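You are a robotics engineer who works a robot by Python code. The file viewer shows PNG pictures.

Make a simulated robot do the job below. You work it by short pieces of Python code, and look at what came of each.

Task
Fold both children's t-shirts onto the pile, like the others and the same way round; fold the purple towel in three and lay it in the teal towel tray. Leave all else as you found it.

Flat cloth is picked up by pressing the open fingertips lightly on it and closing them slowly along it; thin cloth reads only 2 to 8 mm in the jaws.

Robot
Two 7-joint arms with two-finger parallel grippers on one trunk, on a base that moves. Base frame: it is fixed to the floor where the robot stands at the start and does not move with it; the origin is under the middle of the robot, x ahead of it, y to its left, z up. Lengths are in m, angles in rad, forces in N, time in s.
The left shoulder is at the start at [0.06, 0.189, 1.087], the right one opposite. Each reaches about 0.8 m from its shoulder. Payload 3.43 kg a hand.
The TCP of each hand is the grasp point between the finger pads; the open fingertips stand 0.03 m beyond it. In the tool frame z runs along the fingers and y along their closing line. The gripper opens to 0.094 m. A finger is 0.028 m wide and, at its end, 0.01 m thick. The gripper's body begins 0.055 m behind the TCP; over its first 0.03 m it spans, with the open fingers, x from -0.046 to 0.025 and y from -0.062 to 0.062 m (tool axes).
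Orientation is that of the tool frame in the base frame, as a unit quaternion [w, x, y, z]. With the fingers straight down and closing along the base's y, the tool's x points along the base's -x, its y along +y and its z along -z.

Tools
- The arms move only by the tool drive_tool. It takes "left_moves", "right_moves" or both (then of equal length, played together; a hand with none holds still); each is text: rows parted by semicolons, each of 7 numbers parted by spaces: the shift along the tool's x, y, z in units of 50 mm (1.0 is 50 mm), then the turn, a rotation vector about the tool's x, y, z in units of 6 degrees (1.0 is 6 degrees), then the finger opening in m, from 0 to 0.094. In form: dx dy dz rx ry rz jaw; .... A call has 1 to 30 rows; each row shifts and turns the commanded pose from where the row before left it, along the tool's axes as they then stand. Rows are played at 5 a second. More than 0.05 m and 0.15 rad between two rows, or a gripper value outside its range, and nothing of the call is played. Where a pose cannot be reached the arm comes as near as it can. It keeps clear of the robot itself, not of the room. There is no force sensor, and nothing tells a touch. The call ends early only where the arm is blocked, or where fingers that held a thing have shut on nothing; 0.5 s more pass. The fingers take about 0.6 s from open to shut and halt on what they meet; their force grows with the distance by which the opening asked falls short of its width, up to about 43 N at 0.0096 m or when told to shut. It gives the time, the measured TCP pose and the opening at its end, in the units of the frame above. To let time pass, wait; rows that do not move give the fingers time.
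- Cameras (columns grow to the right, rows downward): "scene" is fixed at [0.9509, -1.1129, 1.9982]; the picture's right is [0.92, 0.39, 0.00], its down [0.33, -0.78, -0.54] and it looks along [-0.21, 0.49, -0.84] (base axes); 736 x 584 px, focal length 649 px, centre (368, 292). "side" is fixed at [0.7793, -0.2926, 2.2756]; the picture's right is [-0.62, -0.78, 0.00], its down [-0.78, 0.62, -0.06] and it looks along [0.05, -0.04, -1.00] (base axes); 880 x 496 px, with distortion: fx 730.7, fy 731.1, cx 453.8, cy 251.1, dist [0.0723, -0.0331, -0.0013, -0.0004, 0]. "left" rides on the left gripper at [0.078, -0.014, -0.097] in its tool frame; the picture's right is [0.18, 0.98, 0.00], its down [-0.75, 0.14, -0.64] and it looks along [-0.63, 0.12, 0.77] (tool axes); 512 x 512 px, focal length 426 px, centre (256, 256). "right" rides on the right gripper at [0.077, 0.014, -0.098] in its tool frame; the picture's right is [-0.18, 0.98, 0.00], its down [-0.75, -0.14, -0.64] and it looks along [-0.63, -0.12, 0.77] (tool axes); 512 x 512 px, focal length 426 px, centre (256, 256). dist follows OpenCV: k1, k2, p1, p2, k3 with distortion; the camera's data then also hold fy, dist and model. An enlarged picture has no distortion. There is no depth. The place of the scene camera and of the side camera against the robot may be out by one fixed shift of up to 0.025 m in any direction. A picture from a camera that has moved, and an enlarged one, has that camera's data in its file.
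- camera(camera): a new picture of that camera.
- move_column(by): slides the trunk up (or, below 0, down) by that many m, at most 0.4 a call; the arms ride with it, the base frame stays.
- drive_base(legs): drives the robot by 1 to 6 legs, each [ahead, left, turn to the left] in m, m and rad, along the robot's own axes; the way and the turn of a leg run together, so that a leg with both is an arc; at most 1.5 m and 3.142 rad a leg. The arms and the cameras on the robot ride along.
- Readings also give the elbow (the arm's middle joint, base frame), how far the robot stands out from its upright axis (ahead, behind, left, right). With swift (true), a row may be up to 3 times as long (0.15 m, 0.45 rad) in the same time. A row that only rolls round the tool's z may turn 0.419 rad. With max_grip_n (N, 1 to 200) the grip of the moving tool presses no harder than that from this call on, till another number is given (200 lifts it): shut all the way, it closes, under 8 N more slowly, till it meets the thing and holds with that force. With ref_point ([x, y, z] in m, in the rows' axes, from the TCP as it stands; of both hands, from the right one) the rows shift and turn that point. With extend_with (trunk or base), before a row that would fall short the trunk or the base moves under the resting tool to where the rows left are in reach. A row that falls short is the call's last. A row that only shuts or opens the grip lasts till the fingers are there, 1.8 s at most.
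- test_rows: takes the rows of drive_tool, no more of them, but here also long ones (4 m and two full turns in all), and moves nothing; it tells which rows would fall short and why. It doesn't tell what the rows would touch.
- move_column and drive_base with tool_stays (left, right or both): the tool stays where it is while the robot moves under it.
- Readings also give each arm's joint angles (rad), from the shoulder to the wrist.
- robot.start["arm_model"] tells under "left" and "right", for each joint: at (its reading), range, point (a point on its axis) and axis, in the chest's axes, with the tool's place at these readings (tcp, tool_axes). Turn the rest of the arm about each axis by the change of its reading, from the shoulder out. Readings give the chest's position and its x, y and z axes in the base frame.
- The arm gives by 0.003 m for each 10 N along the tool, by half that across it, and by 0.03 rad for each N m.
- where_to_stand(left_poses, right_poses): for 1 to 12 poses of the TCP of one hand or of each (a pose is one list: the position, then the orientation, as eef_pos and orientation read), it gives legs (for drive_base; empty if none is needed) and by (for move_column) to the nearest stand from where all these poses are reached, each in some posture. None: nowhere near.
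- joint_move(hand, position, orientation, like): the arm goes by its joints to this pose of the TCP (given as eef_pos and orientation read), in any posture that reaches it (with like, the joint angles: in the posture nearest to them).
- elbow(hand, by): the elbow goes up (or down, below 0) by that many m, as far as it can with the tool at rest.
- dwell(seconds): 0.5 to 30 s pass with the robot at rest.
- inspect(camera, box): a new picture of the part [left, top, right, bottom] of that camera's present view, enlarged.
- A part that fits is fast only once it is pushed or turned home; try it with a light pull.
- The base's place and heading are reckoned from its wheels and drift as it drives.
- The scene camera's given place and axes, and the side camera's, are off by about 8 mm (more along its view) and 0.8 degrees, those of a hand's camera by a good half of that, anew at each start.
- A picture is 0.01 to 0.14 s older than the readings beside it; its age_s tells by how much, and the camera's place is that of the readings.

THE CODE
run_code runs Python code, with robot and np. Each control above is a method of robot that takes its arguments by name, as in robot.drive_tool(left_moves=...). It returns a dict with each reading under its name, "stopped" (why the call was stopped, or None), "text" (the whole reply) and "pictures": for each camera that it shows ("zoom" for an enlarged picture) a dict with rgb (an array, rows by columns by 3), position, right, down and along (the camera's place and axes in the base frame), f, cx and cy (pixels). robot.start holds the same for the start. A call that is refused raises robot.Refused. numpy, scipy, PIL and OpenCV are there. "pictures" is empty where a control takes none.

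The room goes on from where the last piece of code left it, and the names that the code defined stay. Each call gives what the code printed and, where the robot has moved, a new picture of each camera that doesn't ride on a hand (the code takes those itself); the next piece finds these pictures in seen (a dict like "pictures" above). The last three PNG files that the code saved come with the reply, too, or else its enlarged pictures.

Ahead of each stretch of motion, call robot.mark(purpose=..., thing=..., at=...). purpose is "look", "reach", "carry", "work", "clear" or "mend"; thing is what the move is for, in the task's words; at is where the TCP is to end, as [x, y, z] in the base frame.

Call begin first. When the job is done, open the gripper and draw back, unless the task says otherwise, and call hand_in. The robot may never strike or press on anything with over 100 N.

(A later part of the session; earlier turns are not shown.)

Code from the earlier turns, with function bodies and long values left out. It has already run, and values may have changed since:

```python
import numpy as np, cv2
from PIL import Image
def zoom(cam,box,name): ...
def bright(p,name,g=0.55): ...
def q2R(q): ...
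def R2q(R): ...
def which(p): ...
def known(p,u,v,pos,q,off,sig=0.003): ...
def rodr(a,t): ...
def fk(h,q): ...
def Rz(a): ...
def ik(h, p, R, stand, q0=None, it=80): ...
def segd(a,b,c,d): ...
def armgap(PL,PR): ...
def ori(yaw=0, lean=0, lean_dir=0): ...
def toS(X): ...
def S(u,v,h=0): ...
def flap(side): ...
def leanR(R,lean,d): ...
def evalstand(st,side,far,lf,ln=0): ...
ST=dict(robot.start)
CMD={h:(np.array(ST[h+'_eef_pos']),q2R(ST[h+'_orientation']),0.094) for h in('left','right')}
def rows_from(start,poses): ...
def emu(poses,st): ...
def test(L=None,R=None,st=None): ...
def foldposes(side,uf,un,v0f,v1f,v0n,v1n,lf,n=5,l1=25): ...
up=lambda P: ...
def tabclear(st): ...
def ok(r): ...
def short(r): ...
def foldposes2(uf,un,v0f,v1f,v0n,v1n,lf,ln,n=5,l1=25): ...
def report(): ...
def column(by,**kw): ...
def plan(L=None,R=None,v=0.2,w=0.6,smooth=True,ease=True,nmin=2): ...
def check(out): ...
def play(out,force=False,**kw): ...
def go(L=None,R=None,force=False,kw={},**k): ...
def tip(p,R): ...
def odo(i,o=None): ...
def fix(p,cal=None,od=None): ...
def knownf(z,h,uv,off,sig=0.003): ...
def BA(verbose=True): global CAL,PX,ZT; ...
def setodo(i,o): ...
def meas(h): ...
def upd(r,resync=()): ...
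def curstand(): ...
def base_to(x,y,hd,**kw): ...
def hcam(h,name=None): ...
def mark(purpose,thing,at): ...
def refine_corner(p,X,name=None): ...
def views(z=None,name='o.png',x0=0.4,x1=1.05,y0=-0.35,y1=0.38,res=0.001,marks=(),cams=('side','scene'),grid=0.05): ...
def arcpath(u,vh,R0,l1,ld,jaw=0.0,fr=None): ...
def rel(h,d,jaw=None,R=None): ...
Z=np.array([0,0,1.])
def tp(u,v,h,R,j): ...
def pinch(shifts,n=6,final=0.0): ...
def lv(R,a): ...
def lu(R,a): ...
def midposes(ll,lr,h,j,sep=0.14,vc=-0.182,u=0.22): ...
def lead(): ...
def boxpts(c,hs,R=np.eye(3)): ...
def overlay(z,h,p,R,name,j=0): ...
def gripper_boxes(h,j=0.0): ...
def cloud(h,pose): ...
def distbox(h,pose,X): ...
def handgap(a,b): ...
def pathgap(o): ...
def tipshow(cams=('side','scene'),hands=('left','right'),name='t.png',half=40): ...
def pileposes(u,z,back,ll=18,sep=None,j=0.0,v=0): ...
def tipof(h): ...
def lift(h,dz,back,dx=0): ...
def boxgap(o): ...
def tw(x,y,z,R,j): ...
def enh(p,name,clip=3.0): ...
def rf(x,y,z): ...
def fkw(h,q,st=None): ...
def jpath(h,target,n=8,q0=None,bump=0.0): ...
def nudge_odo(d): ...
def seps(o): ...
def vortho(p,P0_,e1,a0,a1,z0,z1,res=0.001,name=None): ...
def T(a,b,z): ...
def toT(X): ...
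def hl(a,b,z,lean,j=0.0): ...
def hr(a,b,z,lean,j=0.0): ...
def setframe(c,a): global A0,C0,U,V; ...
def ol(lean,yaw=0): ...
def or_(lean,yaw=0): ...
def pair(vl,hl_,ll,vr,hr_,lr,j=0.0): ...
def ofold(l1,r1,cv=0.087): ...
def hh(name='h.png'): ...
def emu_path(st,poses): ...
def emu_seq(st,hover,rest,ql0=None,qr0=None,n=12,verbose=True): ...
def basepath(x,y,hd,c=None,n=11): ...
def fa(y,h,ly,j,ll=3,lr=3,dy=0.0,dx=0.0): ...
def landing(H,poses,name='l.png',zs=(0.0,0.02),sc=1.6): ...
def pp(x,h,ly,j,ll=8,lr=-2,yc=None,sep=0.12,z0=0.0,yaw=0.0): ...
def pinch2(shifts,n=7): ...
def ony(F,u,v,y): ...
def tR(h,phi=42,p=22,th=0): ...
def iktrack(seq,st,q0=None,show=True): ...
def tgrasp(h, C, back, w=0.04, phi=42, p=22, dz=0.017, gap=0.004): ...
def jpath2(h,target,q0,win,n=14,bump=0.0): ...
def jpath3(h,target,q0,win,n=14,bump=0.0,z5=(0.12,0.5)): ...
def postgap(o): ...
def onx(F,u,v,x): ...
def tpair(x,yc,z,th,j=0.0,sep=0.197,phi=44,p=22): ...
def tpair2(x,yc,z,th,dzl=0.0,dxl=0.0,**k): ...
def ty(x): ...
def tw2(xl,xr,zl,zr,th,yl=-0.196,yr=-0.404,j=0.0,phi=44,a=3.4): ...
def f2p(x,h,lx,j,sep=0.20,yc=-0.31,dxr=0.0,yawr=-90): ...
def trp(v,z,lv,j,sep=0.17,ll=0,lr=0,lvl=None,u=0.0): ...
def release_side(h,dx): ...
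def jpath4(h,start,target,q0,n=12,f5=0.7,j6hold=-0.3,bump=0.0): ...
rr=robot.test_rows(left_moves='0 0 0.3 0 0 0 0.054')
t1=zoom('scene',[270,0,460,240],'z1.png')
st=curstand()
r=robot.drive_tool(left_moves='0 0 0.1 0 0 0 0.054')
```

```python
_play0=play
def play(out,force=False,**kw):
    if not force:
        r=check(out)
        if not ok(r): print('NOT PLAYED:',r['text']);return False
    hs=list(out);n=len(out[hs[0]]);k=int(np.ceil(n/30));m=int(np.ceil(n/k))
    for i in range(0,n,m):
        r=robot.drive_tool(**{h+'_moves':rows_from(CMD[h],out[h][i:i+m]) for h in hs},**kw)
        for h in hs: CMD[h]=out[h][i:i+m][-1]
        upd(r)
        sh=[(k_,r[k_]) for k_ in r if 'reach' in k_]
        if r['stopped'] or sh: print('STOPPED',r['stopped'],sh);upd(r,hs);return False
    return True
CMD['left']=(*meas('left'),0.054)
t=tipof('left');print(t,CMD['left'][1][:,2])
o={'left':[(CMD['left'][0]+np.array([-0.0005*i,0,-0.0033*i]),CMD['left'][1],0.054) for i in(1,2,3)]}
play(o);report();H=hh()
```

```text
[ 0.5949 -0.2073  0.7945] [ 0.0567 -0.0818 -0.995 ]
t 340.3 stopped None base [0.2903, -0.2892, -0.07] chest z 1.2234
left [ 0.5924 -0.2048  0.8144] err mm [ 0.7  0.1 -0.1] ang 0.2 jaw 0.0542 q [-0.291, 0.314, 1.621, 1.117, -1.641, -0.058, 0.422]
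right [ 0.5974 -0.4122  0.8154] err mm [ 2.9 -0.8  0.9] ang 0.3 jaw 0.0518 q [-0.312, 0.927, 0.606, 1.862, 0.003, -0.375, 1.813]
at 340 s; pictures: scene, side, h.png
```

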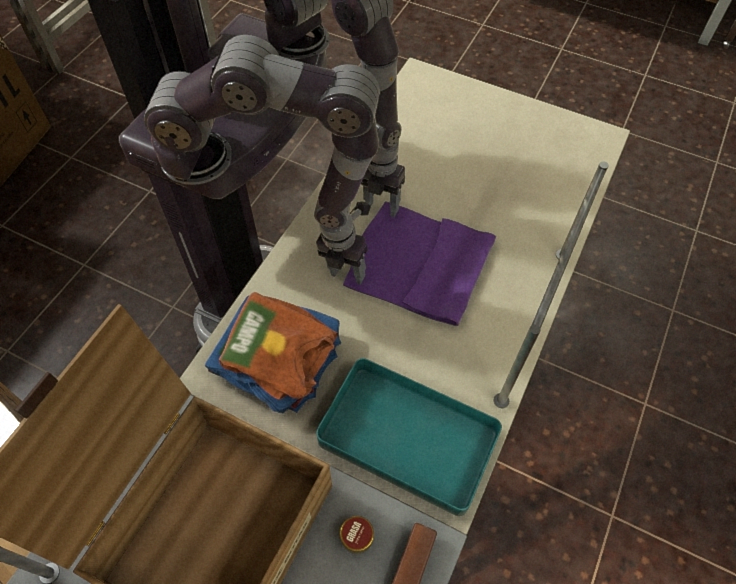

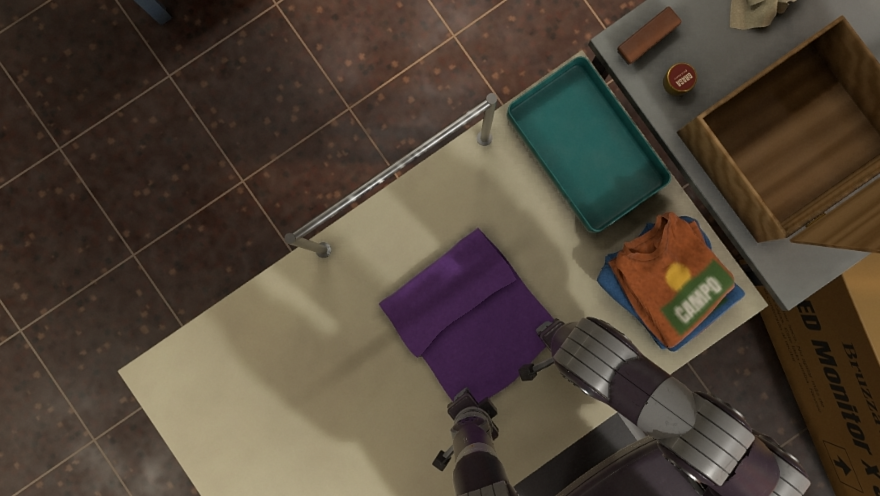

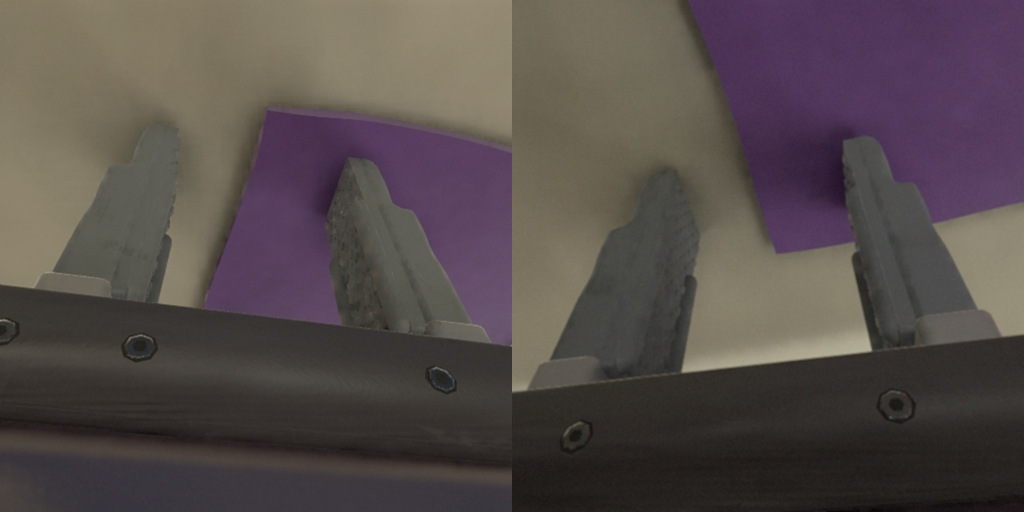

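```python
def pinch3(spec,n=6):
    out={}
    for h,(dz0,d) in spec.items():
        p,R,j=CMD[h];d=np.array(d)
        out[h]=[(p+dz0*Z+d*0.06,R,j)]+[(p+dz0*Z+d*min(1,(i+1)/(n+1)),R,j*(1-min(1,i/n))) for i in range(1,n+1)]+[(p+dz0*Z+d*1.04,R,0.0)]
    r=play(out)
    if not r and ST['stopped']:
        r=play({h:[(CMD[h][0]+np.array(spec[h][1])/np.linalg.norm(spec[h][1])*0.001*(i+1),CMD[h][1],0.0) for i in range(3)] for h in spec})
    return r
pinch3({'left':(-0.003,[0.022,0,-0.0005]),'right':(-0.001,[0.021,0,-0.0015])})
report();H=hh();print(tipof('left'),tipof('right'))
```

```text
t 342.7 stopped None base [0.2902, -0.2892, -0.07] chest z 1.2234
left [ 0.6144 -0.2052  0.8144] err mm [-0.2 -0.3  3.4] ang 0.3 jaw 0.0043 q [-0.26, 0.44, 1.447, 1.168, -1.667, -0.065, 0.419]
right [ 0.6179 -0.4113  0.8142] err mm [1.6 0.1 2.3] ang 0.1 jaw 0.0036 q [-0.293, 0.948, 0.569, 1.81, -0.01, -0.307, 1.813]
[ 0.6163 -0.2073  0.7811] [ 0.6198 -0.4105  0.7821]
at 343 s; pictures: scene, side, h.png
```

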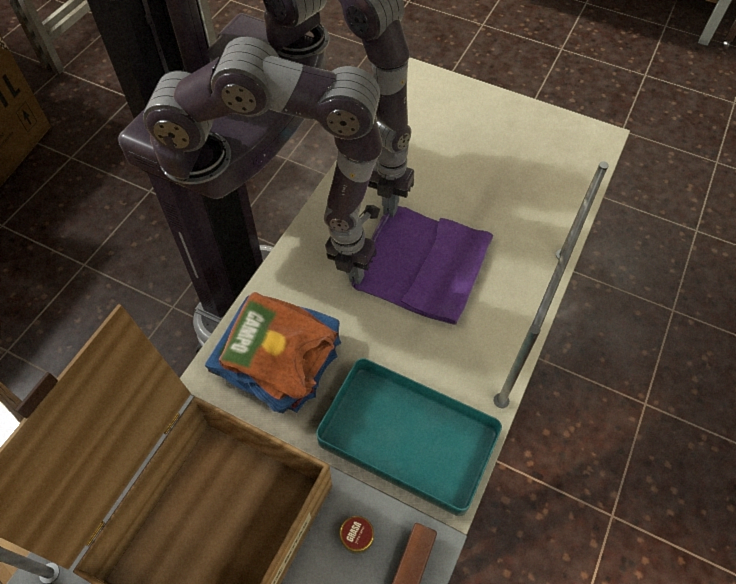

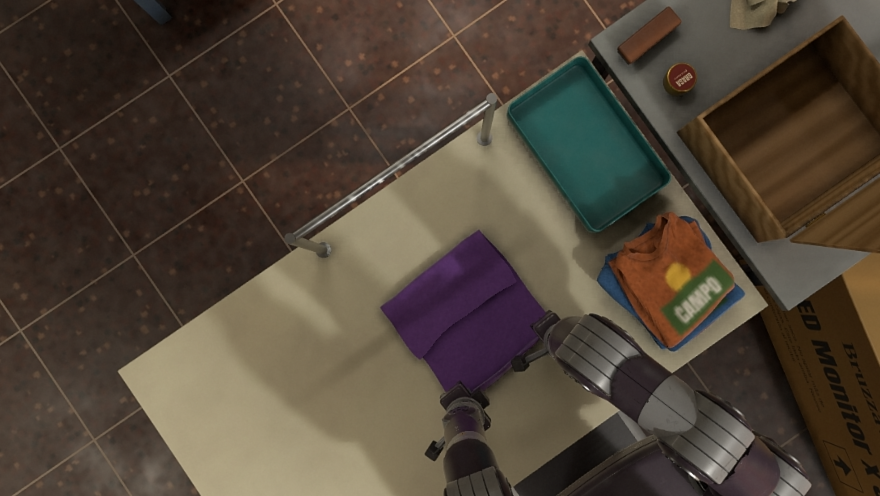

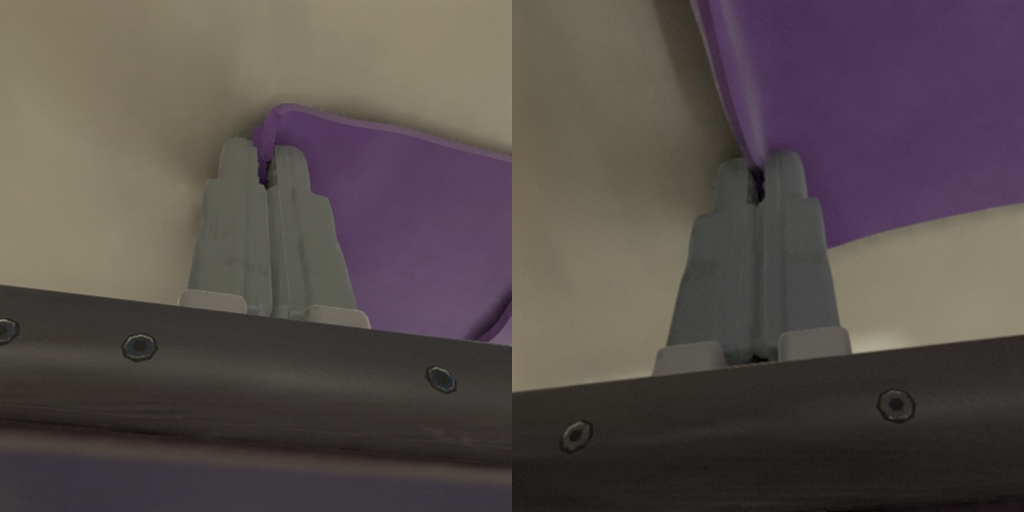

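```python
def f2q(x,h,lx,j,li=0,sep=0.2035,yc=-0.309,dxr=0.002,liR=0):
    a,b=f2p(x,h,lx,j,sep=sep,yc=yc,dxr=dxr)
    Rl=leanR(a[1],li,-90);Rr=leanR(b[1],liR,90)
    return [tw(x,yc+sep/2,ZT+h,Rl,j),tw(x+dxr,yc-sep/2,ZT+h,Rr,j)]
f2=[f2q(0.622,0.03,3,0,li=4),f2q(0.648,0.068,2,0,li=4),f2q(0.70,0.095,0,0,li=3),f2q(0.76,0.09,-4,0,li=1),f2q(0.80,0.062,-7,0),f2q(0.818,0.034,-8,0)]
o=plan([p[0] for p in f2],[p[1] for p in f2],v=[0.07,0.1,0.12,0.12,0.1,0.07]);print(short(check(o)),pathgap(o))
mark('work','purple towel: fold the last third over',f2[-1][1][0])
if play(o):
    report();H=hh()
    P=views(z=0.795,x0=0.60,x1=1.0,y0=-0.55,y1=-0.07,res=0.0007)
```

```text
l 9, 10, 11, 12, 13, 14, 16 joint 5 at its end (1 is at the shoulder 0.043
NOT PLAYED: left hand would fall short: row 9, 10, 11, 12, 13, 14, 16 (row 9: joint 5 at its end (1 is at the shoulder); short by 0.025 m and 0.035 rad; another posture of the arm reaches the last pose; with extend_with the robot looks for a place from which the rows are in reach)
at 348 s; pictures: scene, side
```

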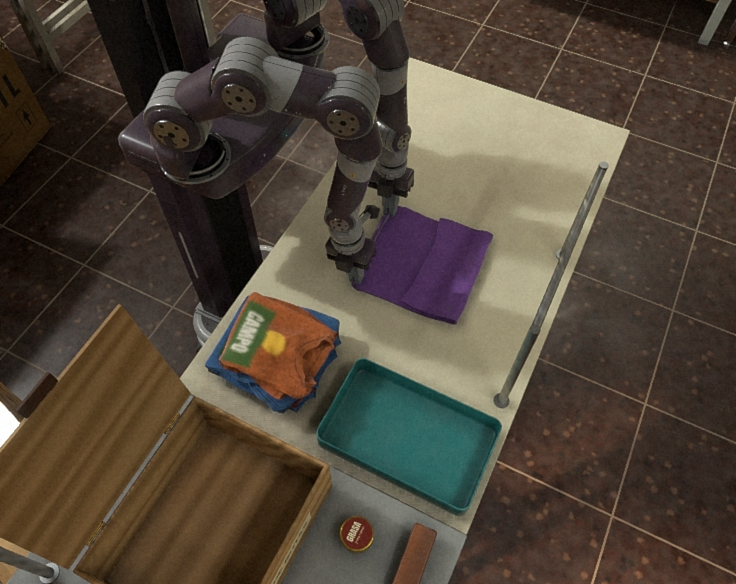

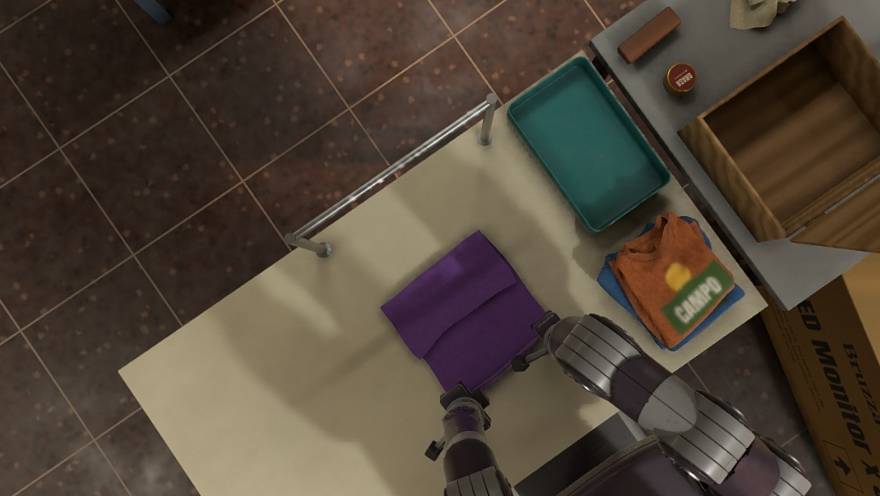

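```python
best=None
for lis in((0,-4,-4,-2,0,0),(-2,-5,-5,-3,-1,0),(1,-3,-6,-4,-2,0)):
    f2=[f2q(0.622,0.03,3,0,li=lis[0]),f2q(0.648,0.068,2,0,li=lis[1]),f2q(0.70,0.095,0,0,li=lis[2]),f2q(0.76,0.09,-4,0,li=lis[3]),f2q(0.80,0.062,-7,0,li=lis[4]),f2q(0.818,0.034,-8,0,li=lis[5])]
    o=plan([p[0] for p in f2],[p[1] for p in f2],v=[0.06,0.09,0.11,0.12,0.1,0.07],w=0.3);s=short(check(o));print(lis,s,pathgap(o))
    if s=='OK' and best is None: best=o
if best and play(best):
    report();H=hh()
    P=views(z=0.795,x0=0.60,x1=1.0,y0=-0.55,y1=-0.07,res=0.0007)
```

```text
(0, -4, -4, -2, 0, 0) OK 0.04
(-2, -5, -5, -3, -1, 0) OK 0.038
(1, -3, -6, -4, -2, 0) OK 0.035
t 352.2 stopped None base [0.2903, -0.2892, -0.07] chest z 1.2233
left [ 0.8229 -0.2085  0.8443] err mm [ 0.9 -0.3 -0.1] ang 0.2 jaw 0.0038 q [-0.157, 1.531, -0.276, 1.25, 0.003, 0.771, -1.354]
right [ 0.827  -0.4107  0.8433] err mm [ 2.8 -0.6 -1.1] ang 0.4 jaw 0.0036 q [-0.202, 1.525, -0.133, 1.009, -0.002, 0.871, 1.712]
at 352 s; pictures: scene, side, h.png, o.png
```

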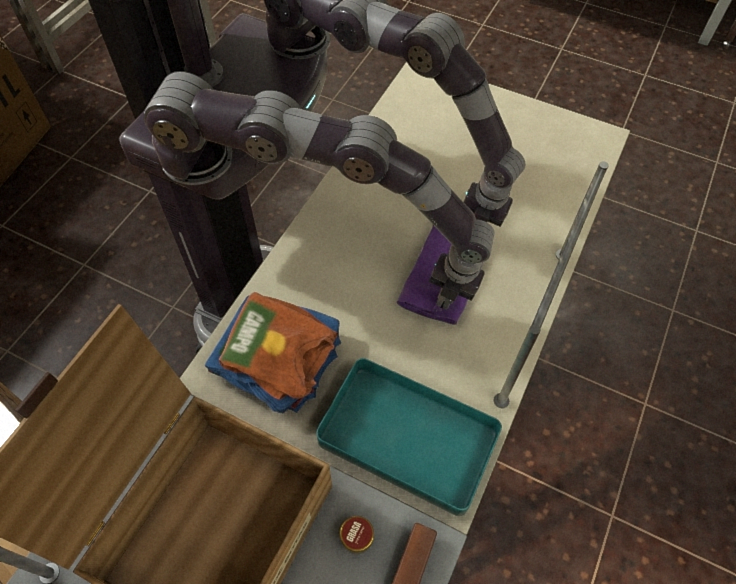

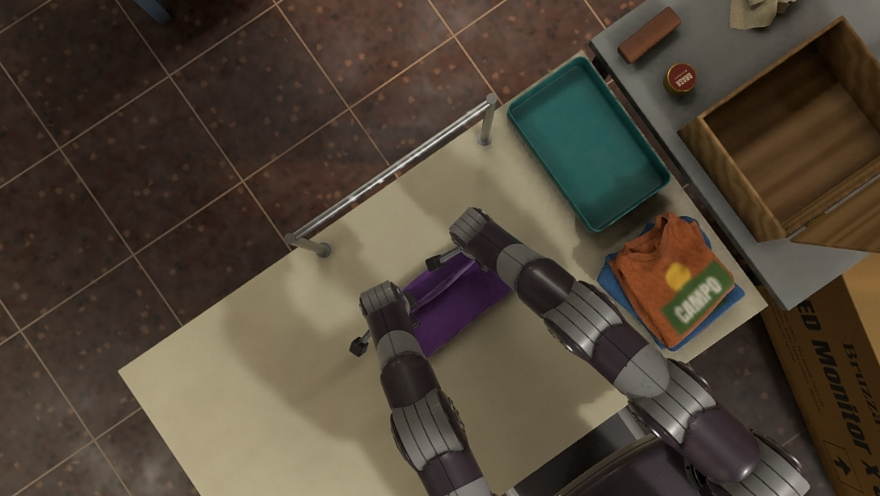

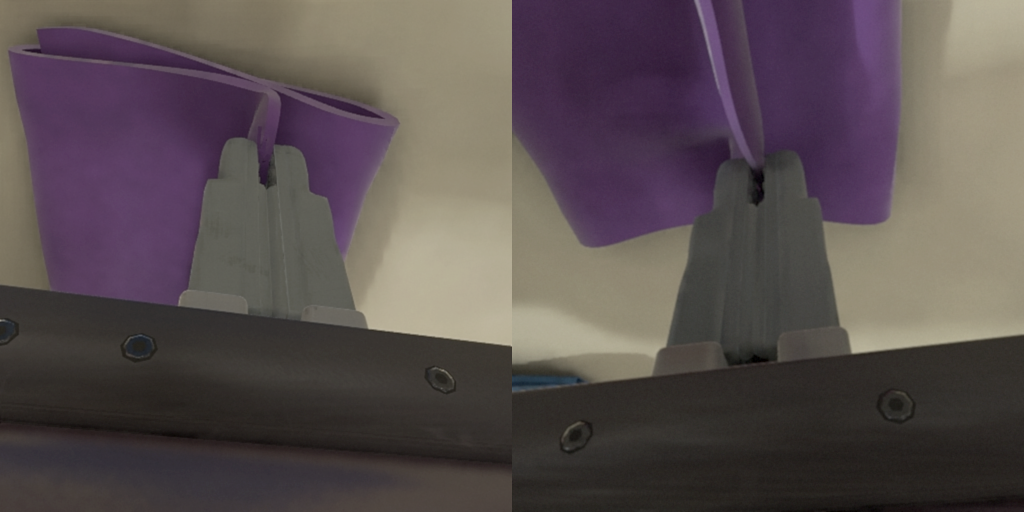

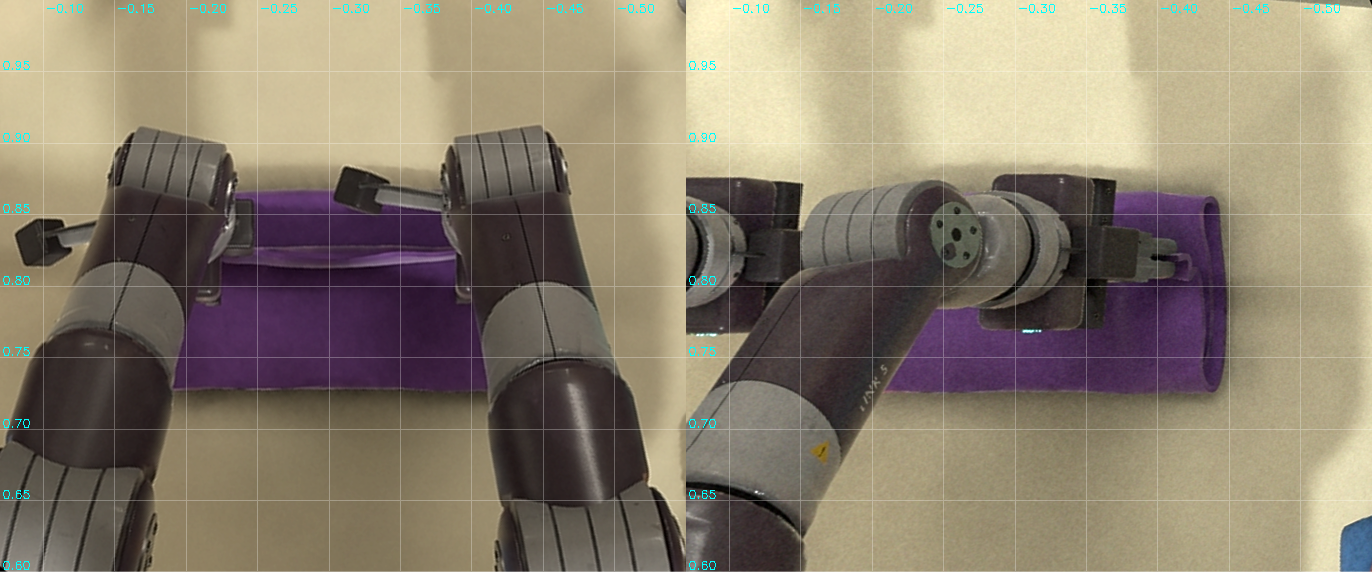

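```python
rl=[f2q(0.838,0.032,-4,0.04),f2q(0.866,0.034,0,0.05),f2q(0.876,0.048,2,0.056),f2q(0.864,0.09,2,0.066,sep=0.19)]
o=plan([p[0] for p in rl],[p[1] for p in rl],v=[0.035,0.05,0.06,0.1]);print(short(check(o)),pathgap(o))
mark('clear','purple towel',rl[-1][1][0])
if play(o):
    report();H=hh()
    P=views(z=0.80,x0=0.60,x1=1.0,y0=-0.55,y1=-0.07,res=0.0007)
```

```text
OK 0.038
t 354.9 stopped None base [0.2903, -0.2892, -0.07] chest z 1.2233
left [ 0.8636 -0.2135  0.9005] err mm [ 0.6  0.3 -0.2] ang 0.4 jaw 0.0667 q [-0.147, 1.388, -0.278, 1.332, 0.01, 0.663, -1.37]
right [ 0.8678 -0.406   0.8994] err mm [ 2.9 -1.8 -1.3] ang 0.2 jaw 0.0665 q [-0.199, 1.375, -0.126, 1.098, 0.003, 0.752, 1.705]
at 355 s; pictures: scene, side, h.png, o.png
```

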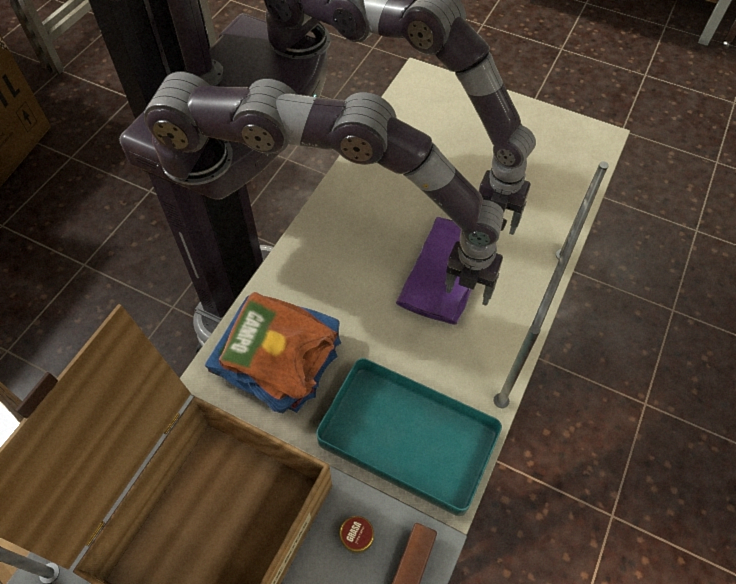

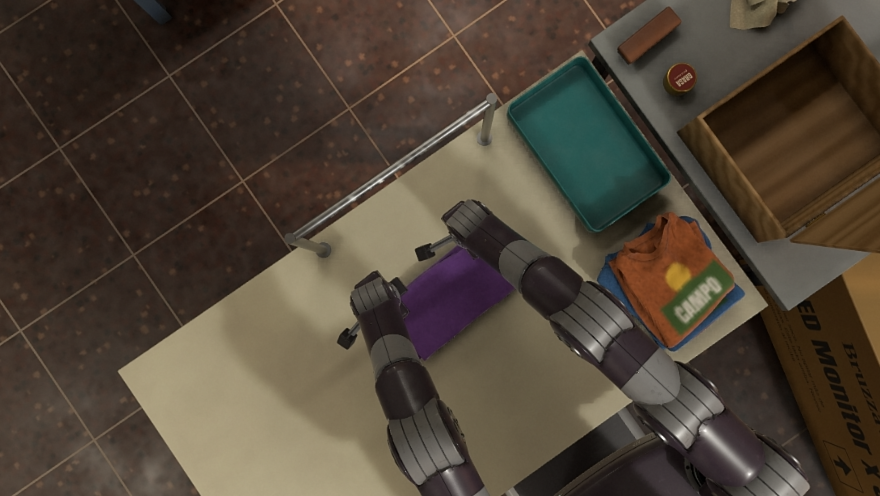

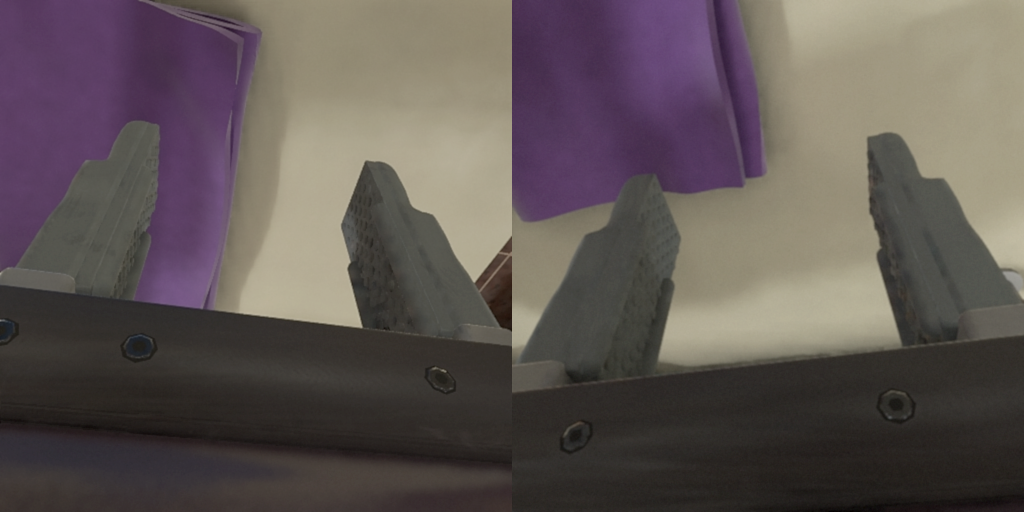

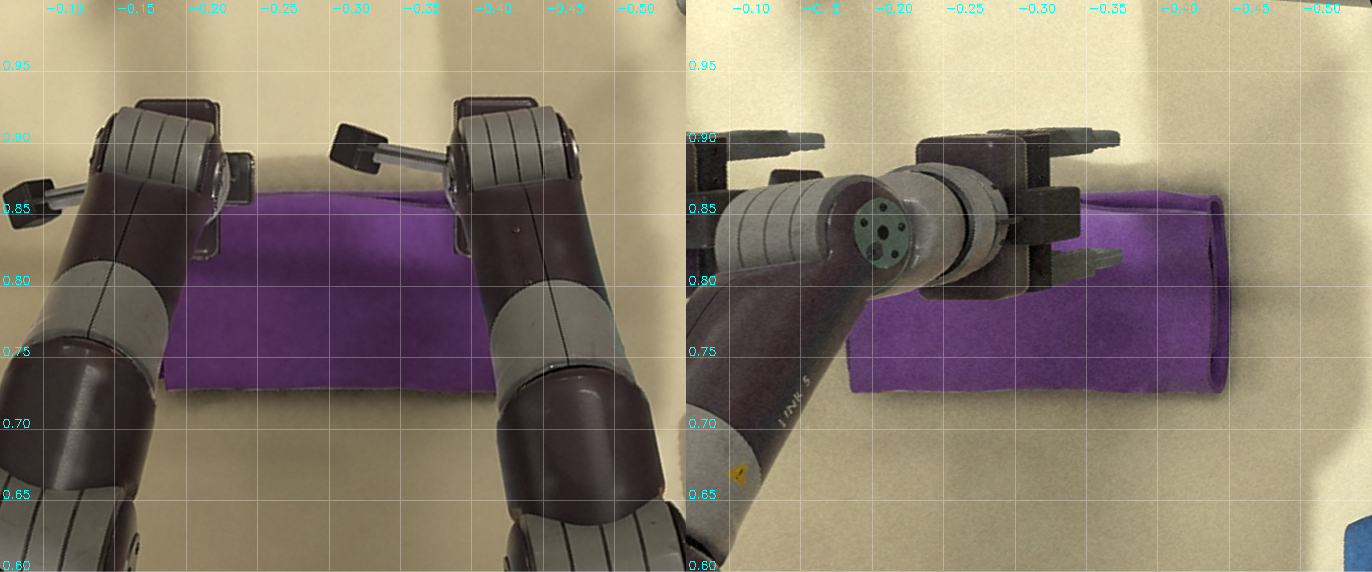

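```python
P1=views(z=0.826,name='o1.png',x0=0.68,x1=1.04,y0=-0.84,y1=-0.58,res=0.0005,grid=0.02)
P2=views(z=0.785,name='o2.png',x0=0.68,x1=1.04,y0=-0.84,y1=-0.58,res=0.0005,grid=0.02)
for n in('o1.png','o2.png'):
    im=np.array(Image.open(n));Image.fromarray((255*(im/255.)**0.6).astype(np.uint8)).save(n)
```

```text
at 355 s; pictures: o1.png, o2.png
```

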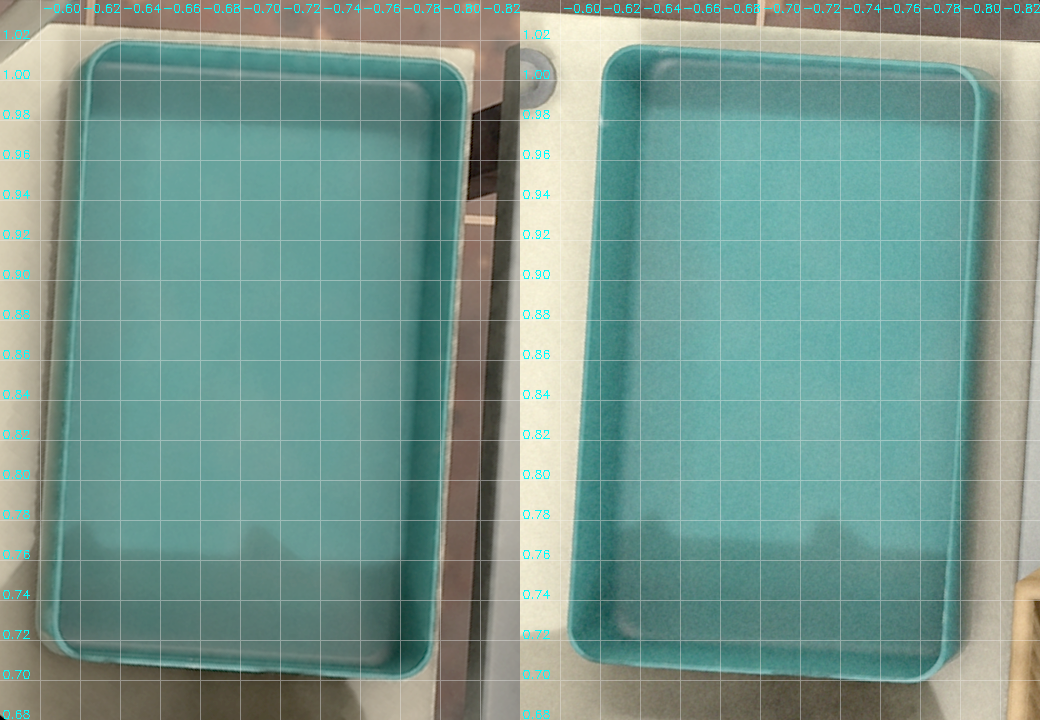

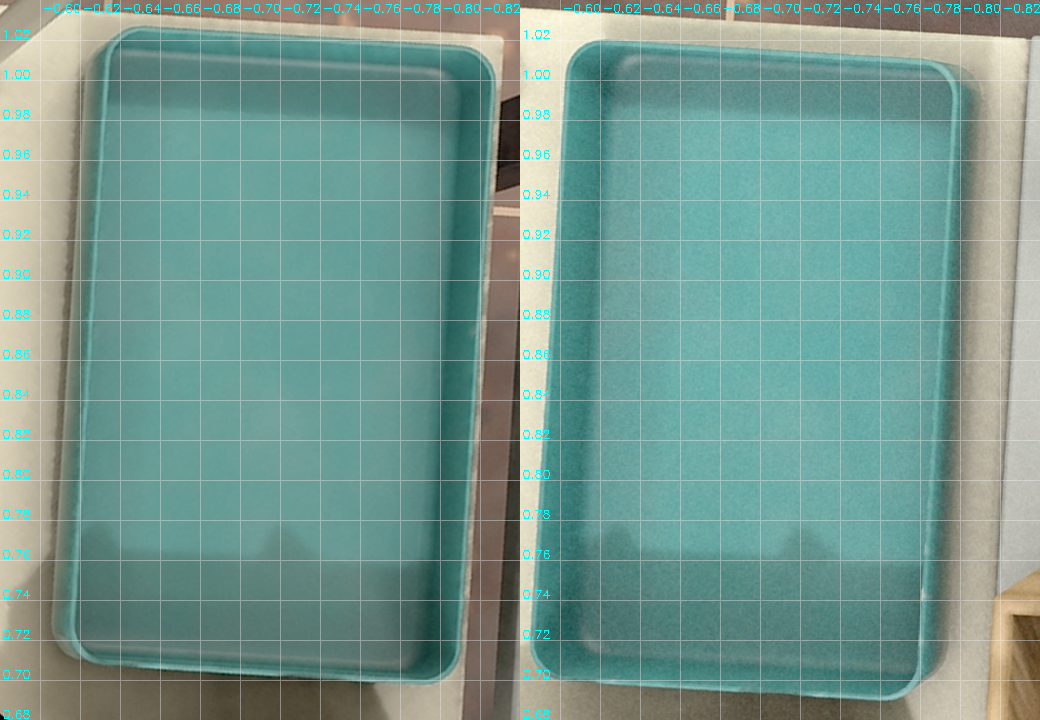

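```python
TC=np.array([0.860,-0.709]);TAng=-3.4
def pk(x,h,lx,j,sep=0.18,yc=-0.311):
    return [tw(x,yc+s*sep/2,ZT+h,leanR(ori(-90),lx,0),j) for s in(1,-1)]
def turn(cx,cy,z,a,lvl,lvr=0,j=0.0,sep=0.18):
    # a: 0 = as picked, 90 = along the tray
    e=np.array([np.cos(np.radians(90+a)),np.sin(np.radians(90+a))]);out=[]
    for s,lv_ in((1,lvl),(-1,lvr)):
        p=np.array([cx,cy])+s*sep/2*e;out.append(tw(p[0],p[1],z,leanR(ori(-90+a),lv_,180+a),j))
    return out
def trq(v,z,lvl,lvr,j=0.0,u=0.0):
    p=TC+v*np.array([-np.sin(np.radians(TAng)),np.cos(np.radians(TAng))])+u*np.array([np.cos(np.radians(TAng)),np.sin(np.radians(TAng))])
    return turn(p[0],p[1],z,90+TAng,lvl,lvr,j)
def traygap(o):
    X=np.vstack([cloud(h,p) for h in o for p in o[h]]);L_=(X[:,:2]-TC)@Rz(np.radians(TAng))[:2,:2]
    d=np.abs(L_)-[0.152,0.093];sd=np.abs(np.where((d>0).any(1),np.linalg.norm(np.maximum(d,0),axis=1),d.max(1)))-0.002
    return round(float(np.hypot(np.maximum(sd,0),np.maximum(X[:,2]-0.827,0)).min()),3)
seq=[pk(0.862,0.05,-10,0.06),pk(0.860,0.007,-12,0.058),pk(0.838,0.011,-12,0.0),pk(0.825,0.07,-6,0.0),turn(0.80,-0.34,0.94,8,3),turn(0.80,-0.46,0.965,35,10),turn(0.825,-0.60,0.97,68,20),trq(-0.03,0.96,28,0),trq(-0.055,0.905,30,0),trq(-0.01,0.875,30,3),trq(0.028,0.825,28,5),trq(0.03,0.83,26,5,0.04),trq(0.04,0.92,26,3,0.04)]
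for bx,by,hd in((0.41,-0.41,5),(0.41,-0.42,3),(0.39,-0.41,12)):
    st=(bx,by,np.radians(hd),1.223)
    print(bx,by,hd,np.round(np.array([tabclear(s) for s in basepath(bx,by,hd)]).min(0),3),short(emu_path(st,seq)))
o={'left':[p[0] for p in seq],'right':[p[1] for p in seq]};print('hands',pathgap(o),'post',postgap(o),'box',boxgap(o),'tray',traygap(o))
```

```text
0.41 -0.41 5 [0.048 0.036] OK
0.41 -0.42 3 [0.039 0.04 ] OK
0.39 -0.41 12 [0.047 0.037] OK
hands 0.026 post {'left': 0.07, 'right': 0.051} box 0.039 tray 0.025
at 355 s; pictures: scene, side
```

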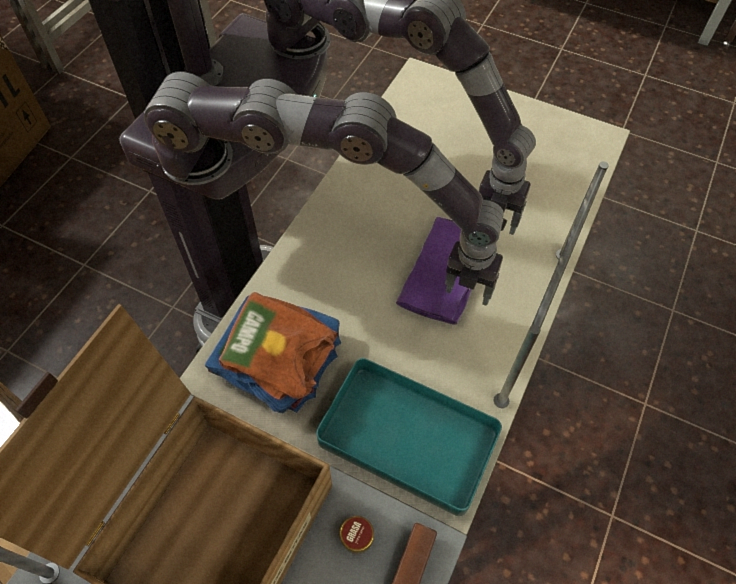

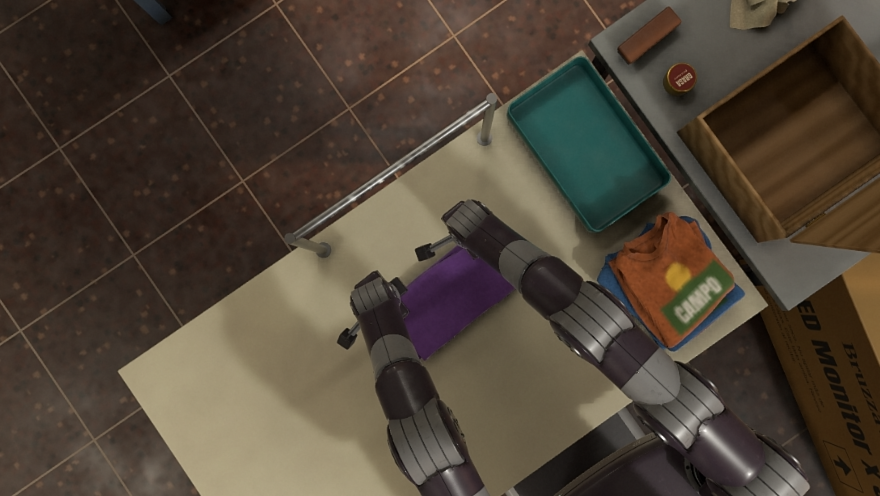

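```python
mark('reach','purple towel: its far fold, all layers',pk(0.860,0.007,-12,0.058)[1][0])
base_to(0.406,-0.41,5,tool_stays='both');report();print(curstand(),tabclear(curstand()))
H=hh();ts=tipshow()
g=pk(0.860,0.007,-12,0.058)
landing(H,{'left':g[0],'right':g[1]},zs=(0.0,0.012))
```

```text
t 359.1 stopped None base [0.4127, -0.4091, 0.07] chest z 1.2233
left [ 0.8639 -0.2146  0.9005] err mm [0. 0. 0.] ang 0.0 jaw 0.0667 q [-0.08, 1.103, -0.122, 1.857, 0.016, 0.265, -1.59]
right [ 0.868  -0.4063  0.8999] err mm [0. 0. 0.] ang 0.0 jaw 0.0665 q [-0.37, 1.016, 0.094, 1.67, -0.044, 0.325, 2.07]
(np.float64(0.4053471878220461), np.float64(-0.4087824366533452), np.float64(0.0791119727891476), 1.2233) (np.float64(0.0503055474845879), np.float64(0.0414396295322379))
{('left', 'side'): np.float64(0.302), ('left', 'scene'): np.float64(0.303), ('right', 'side'): np.float64(0.302), ('right', 'scene'): np.float64(0.279)} mm/px
at 359 s; pictures: scene, side, h.png, t.png, l.png
```

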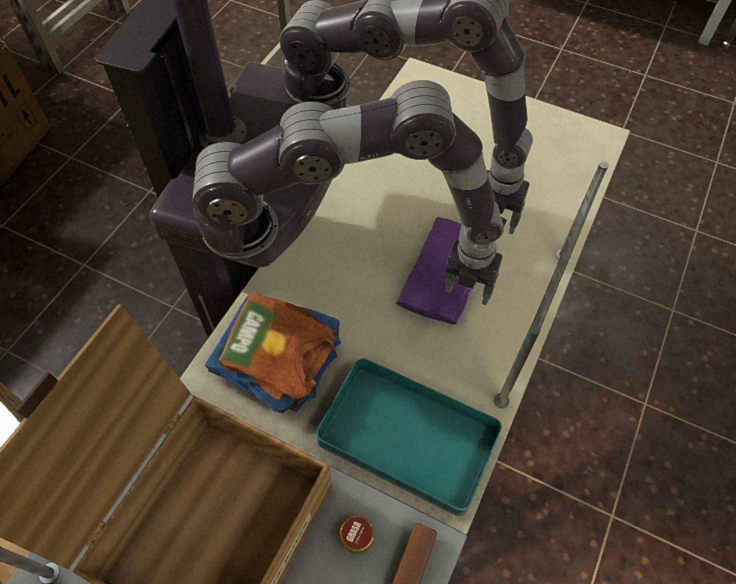

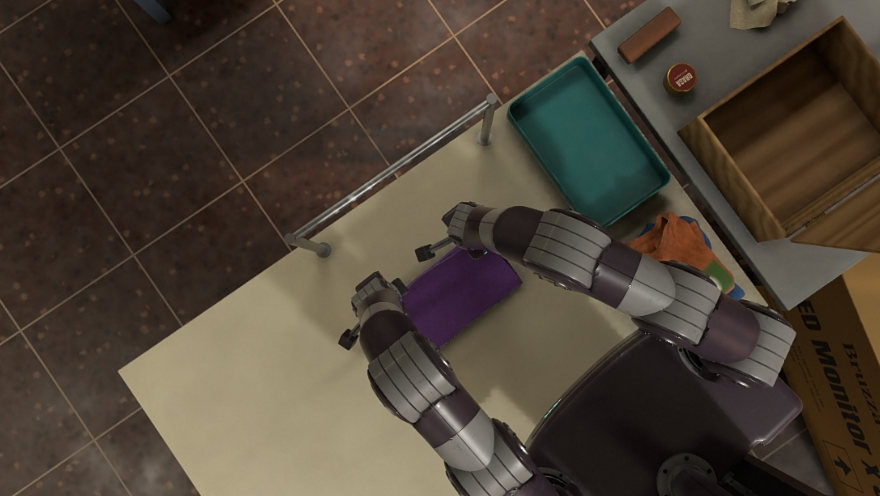

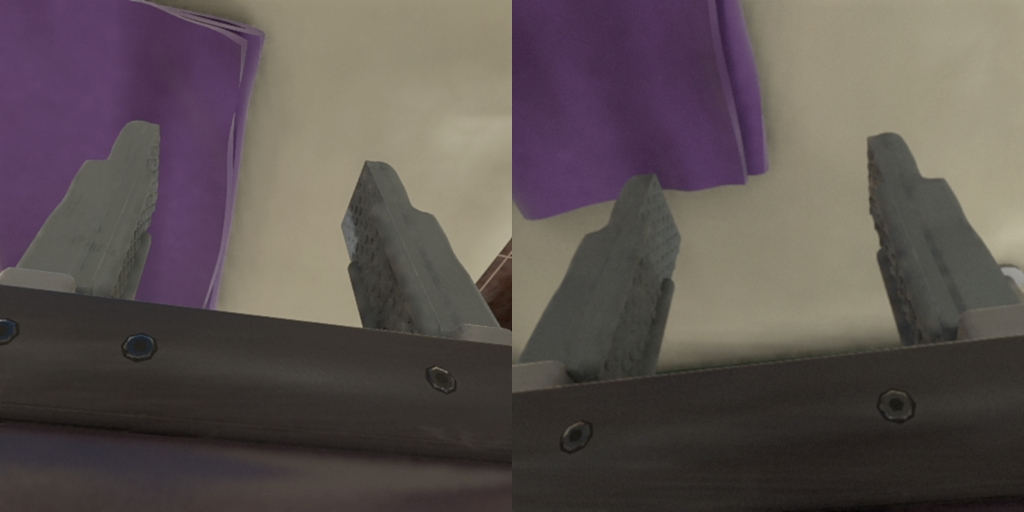

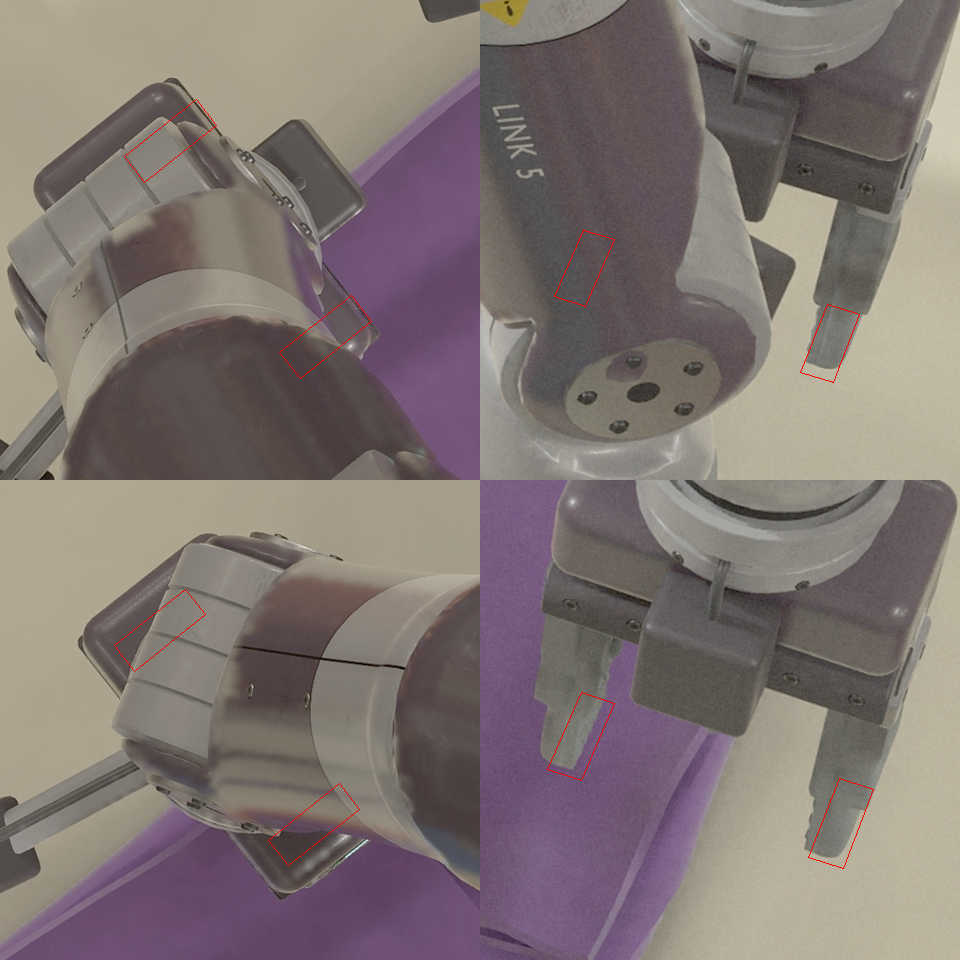

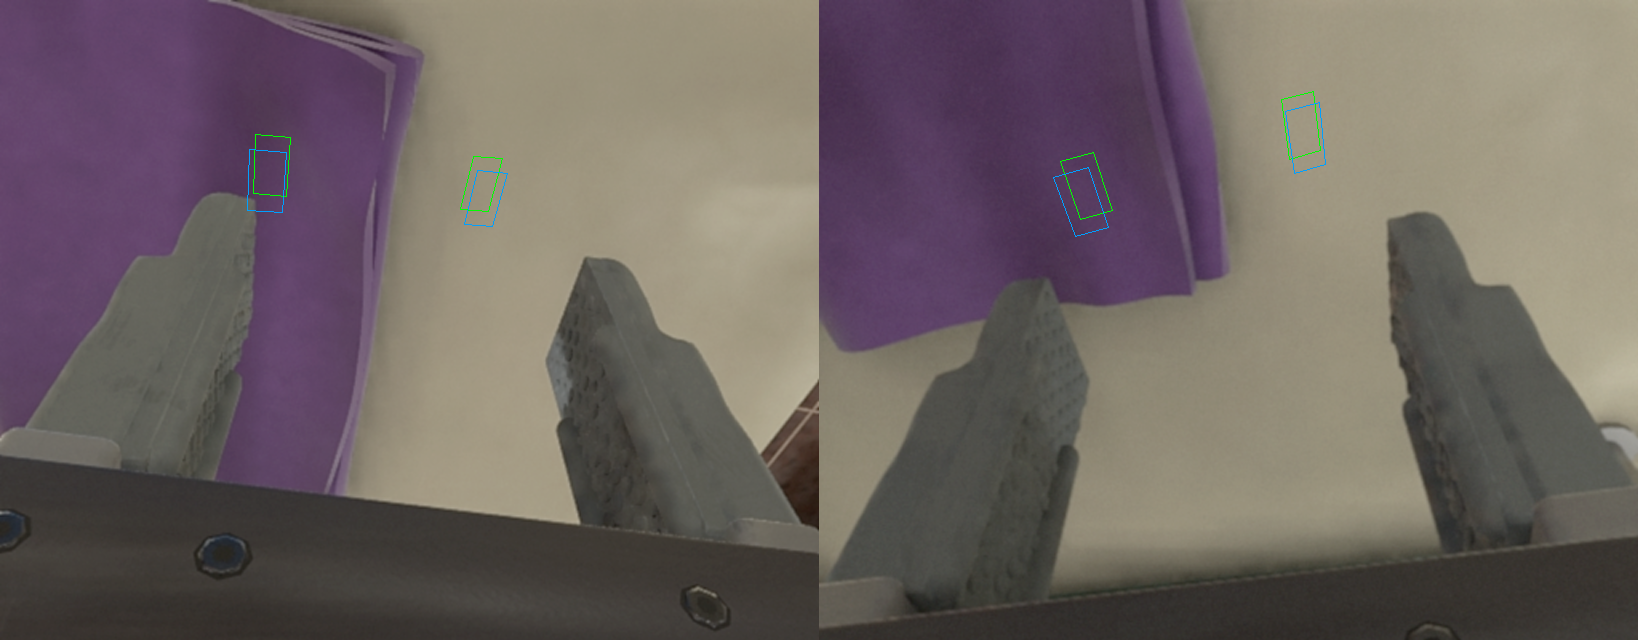

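```python
s=[pk(0.858,0.045,-11,0.058),pk(0.857,0.022,-12,0.058),pk(0.857,0.0075,-12,0.058)]
if go([p[0] for p in s],[p[1] for p in s],v=[0.1,0.07,0.035]):
    report();H=hh()
```

```text
t 361.0 stopped None base [0.4126, -0.409, 0.07] chest z 1.2234
left [ 0.8631 -0.2217  0.8183] err mm [-0.2 -0.7  0.8] ang 0.2 jaw 0.0586 q [-0.098, 1.433, -0.145, 1.457, 0.003, 0.6, -1.562]
right [ 0.8633 -0.4005  0.8195] err mm [0.1 0.5 2. ] ang 0.3 jaw 0.0583 q [-0.34, 1.358, 0.037, 1.304, 0.14, 0.635, 1.878]
at 361 s; pictures: scene, side, h.png
```

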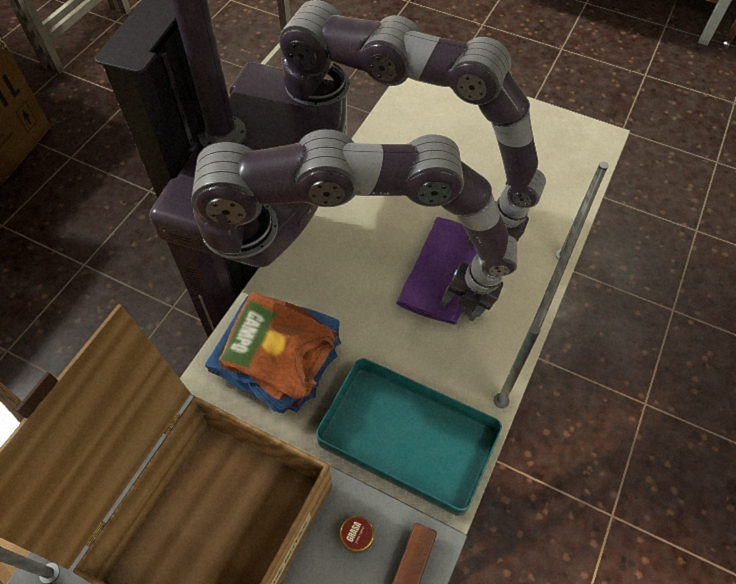

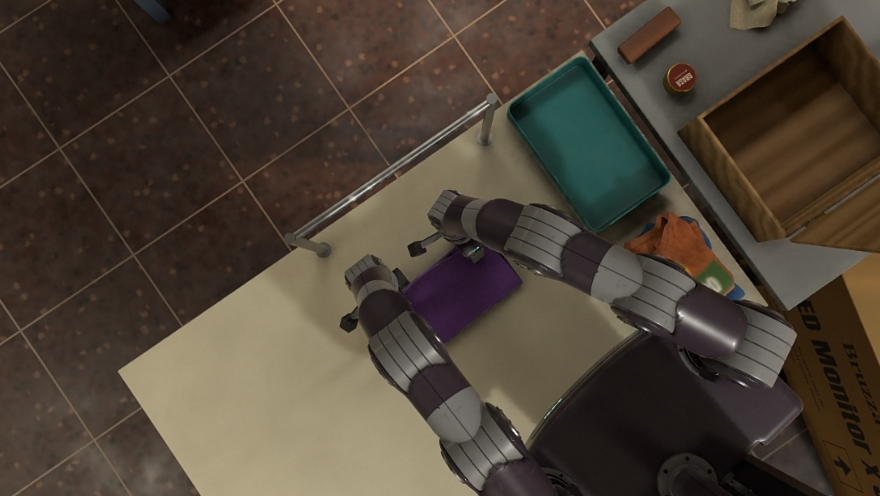

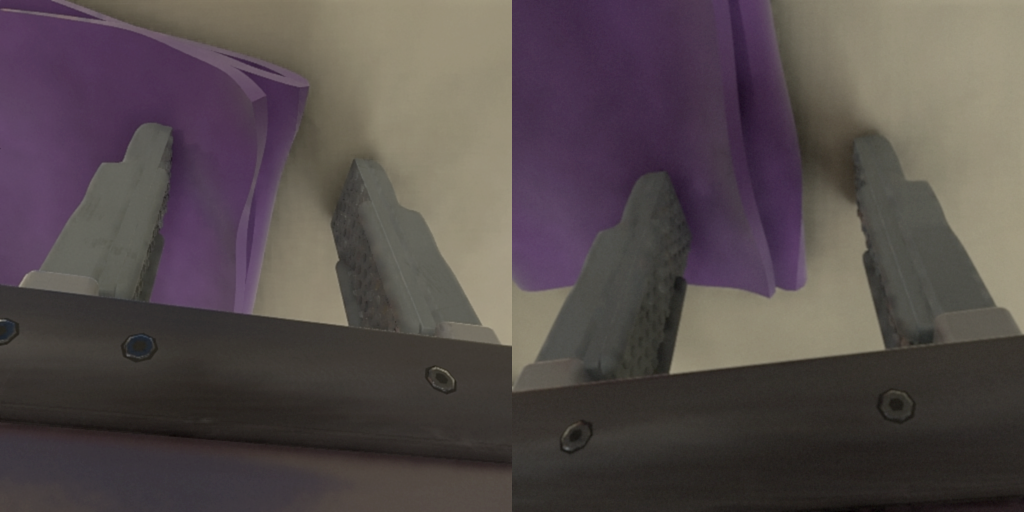

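```python
pinch3({'left':(0.0,[-0.020,0,0.001]),'right':(0.0,[-0.020,0,0.0015])},n=7)
report();H=hh();print(tipof('left'),tipof('right'))
t1=zoom('scene',[390,200,530,340],'z1.png');bright(t1,'z1.png',0.55)
```

```text
t 363.0 stopped None base [0.4126, -0.409, 0.07] chest z 1.2234
left [ 0.8448 -0.2219  0.8224] err mm [ 2.3 -0.9  3.8] ang 0.2 jaw 0.0072 q [-0.099, 1.377, -0.113, 1.552, 0.002, 0.531, -1.559]
right [ 0.8446 -0.3997  0.8219] err mm [2.1 1.3 2.8] ang 0.3 jaw 0.0082 q [-0.36, 1.304, 0.072, 1.386, 0.162, 0.569, 1.869]
[ 0.8362 -0.221   0.7892] [ 0.8362 -0.401   0.7898]
at 363 s; pictures: scene, side, h.png, z1.png
```

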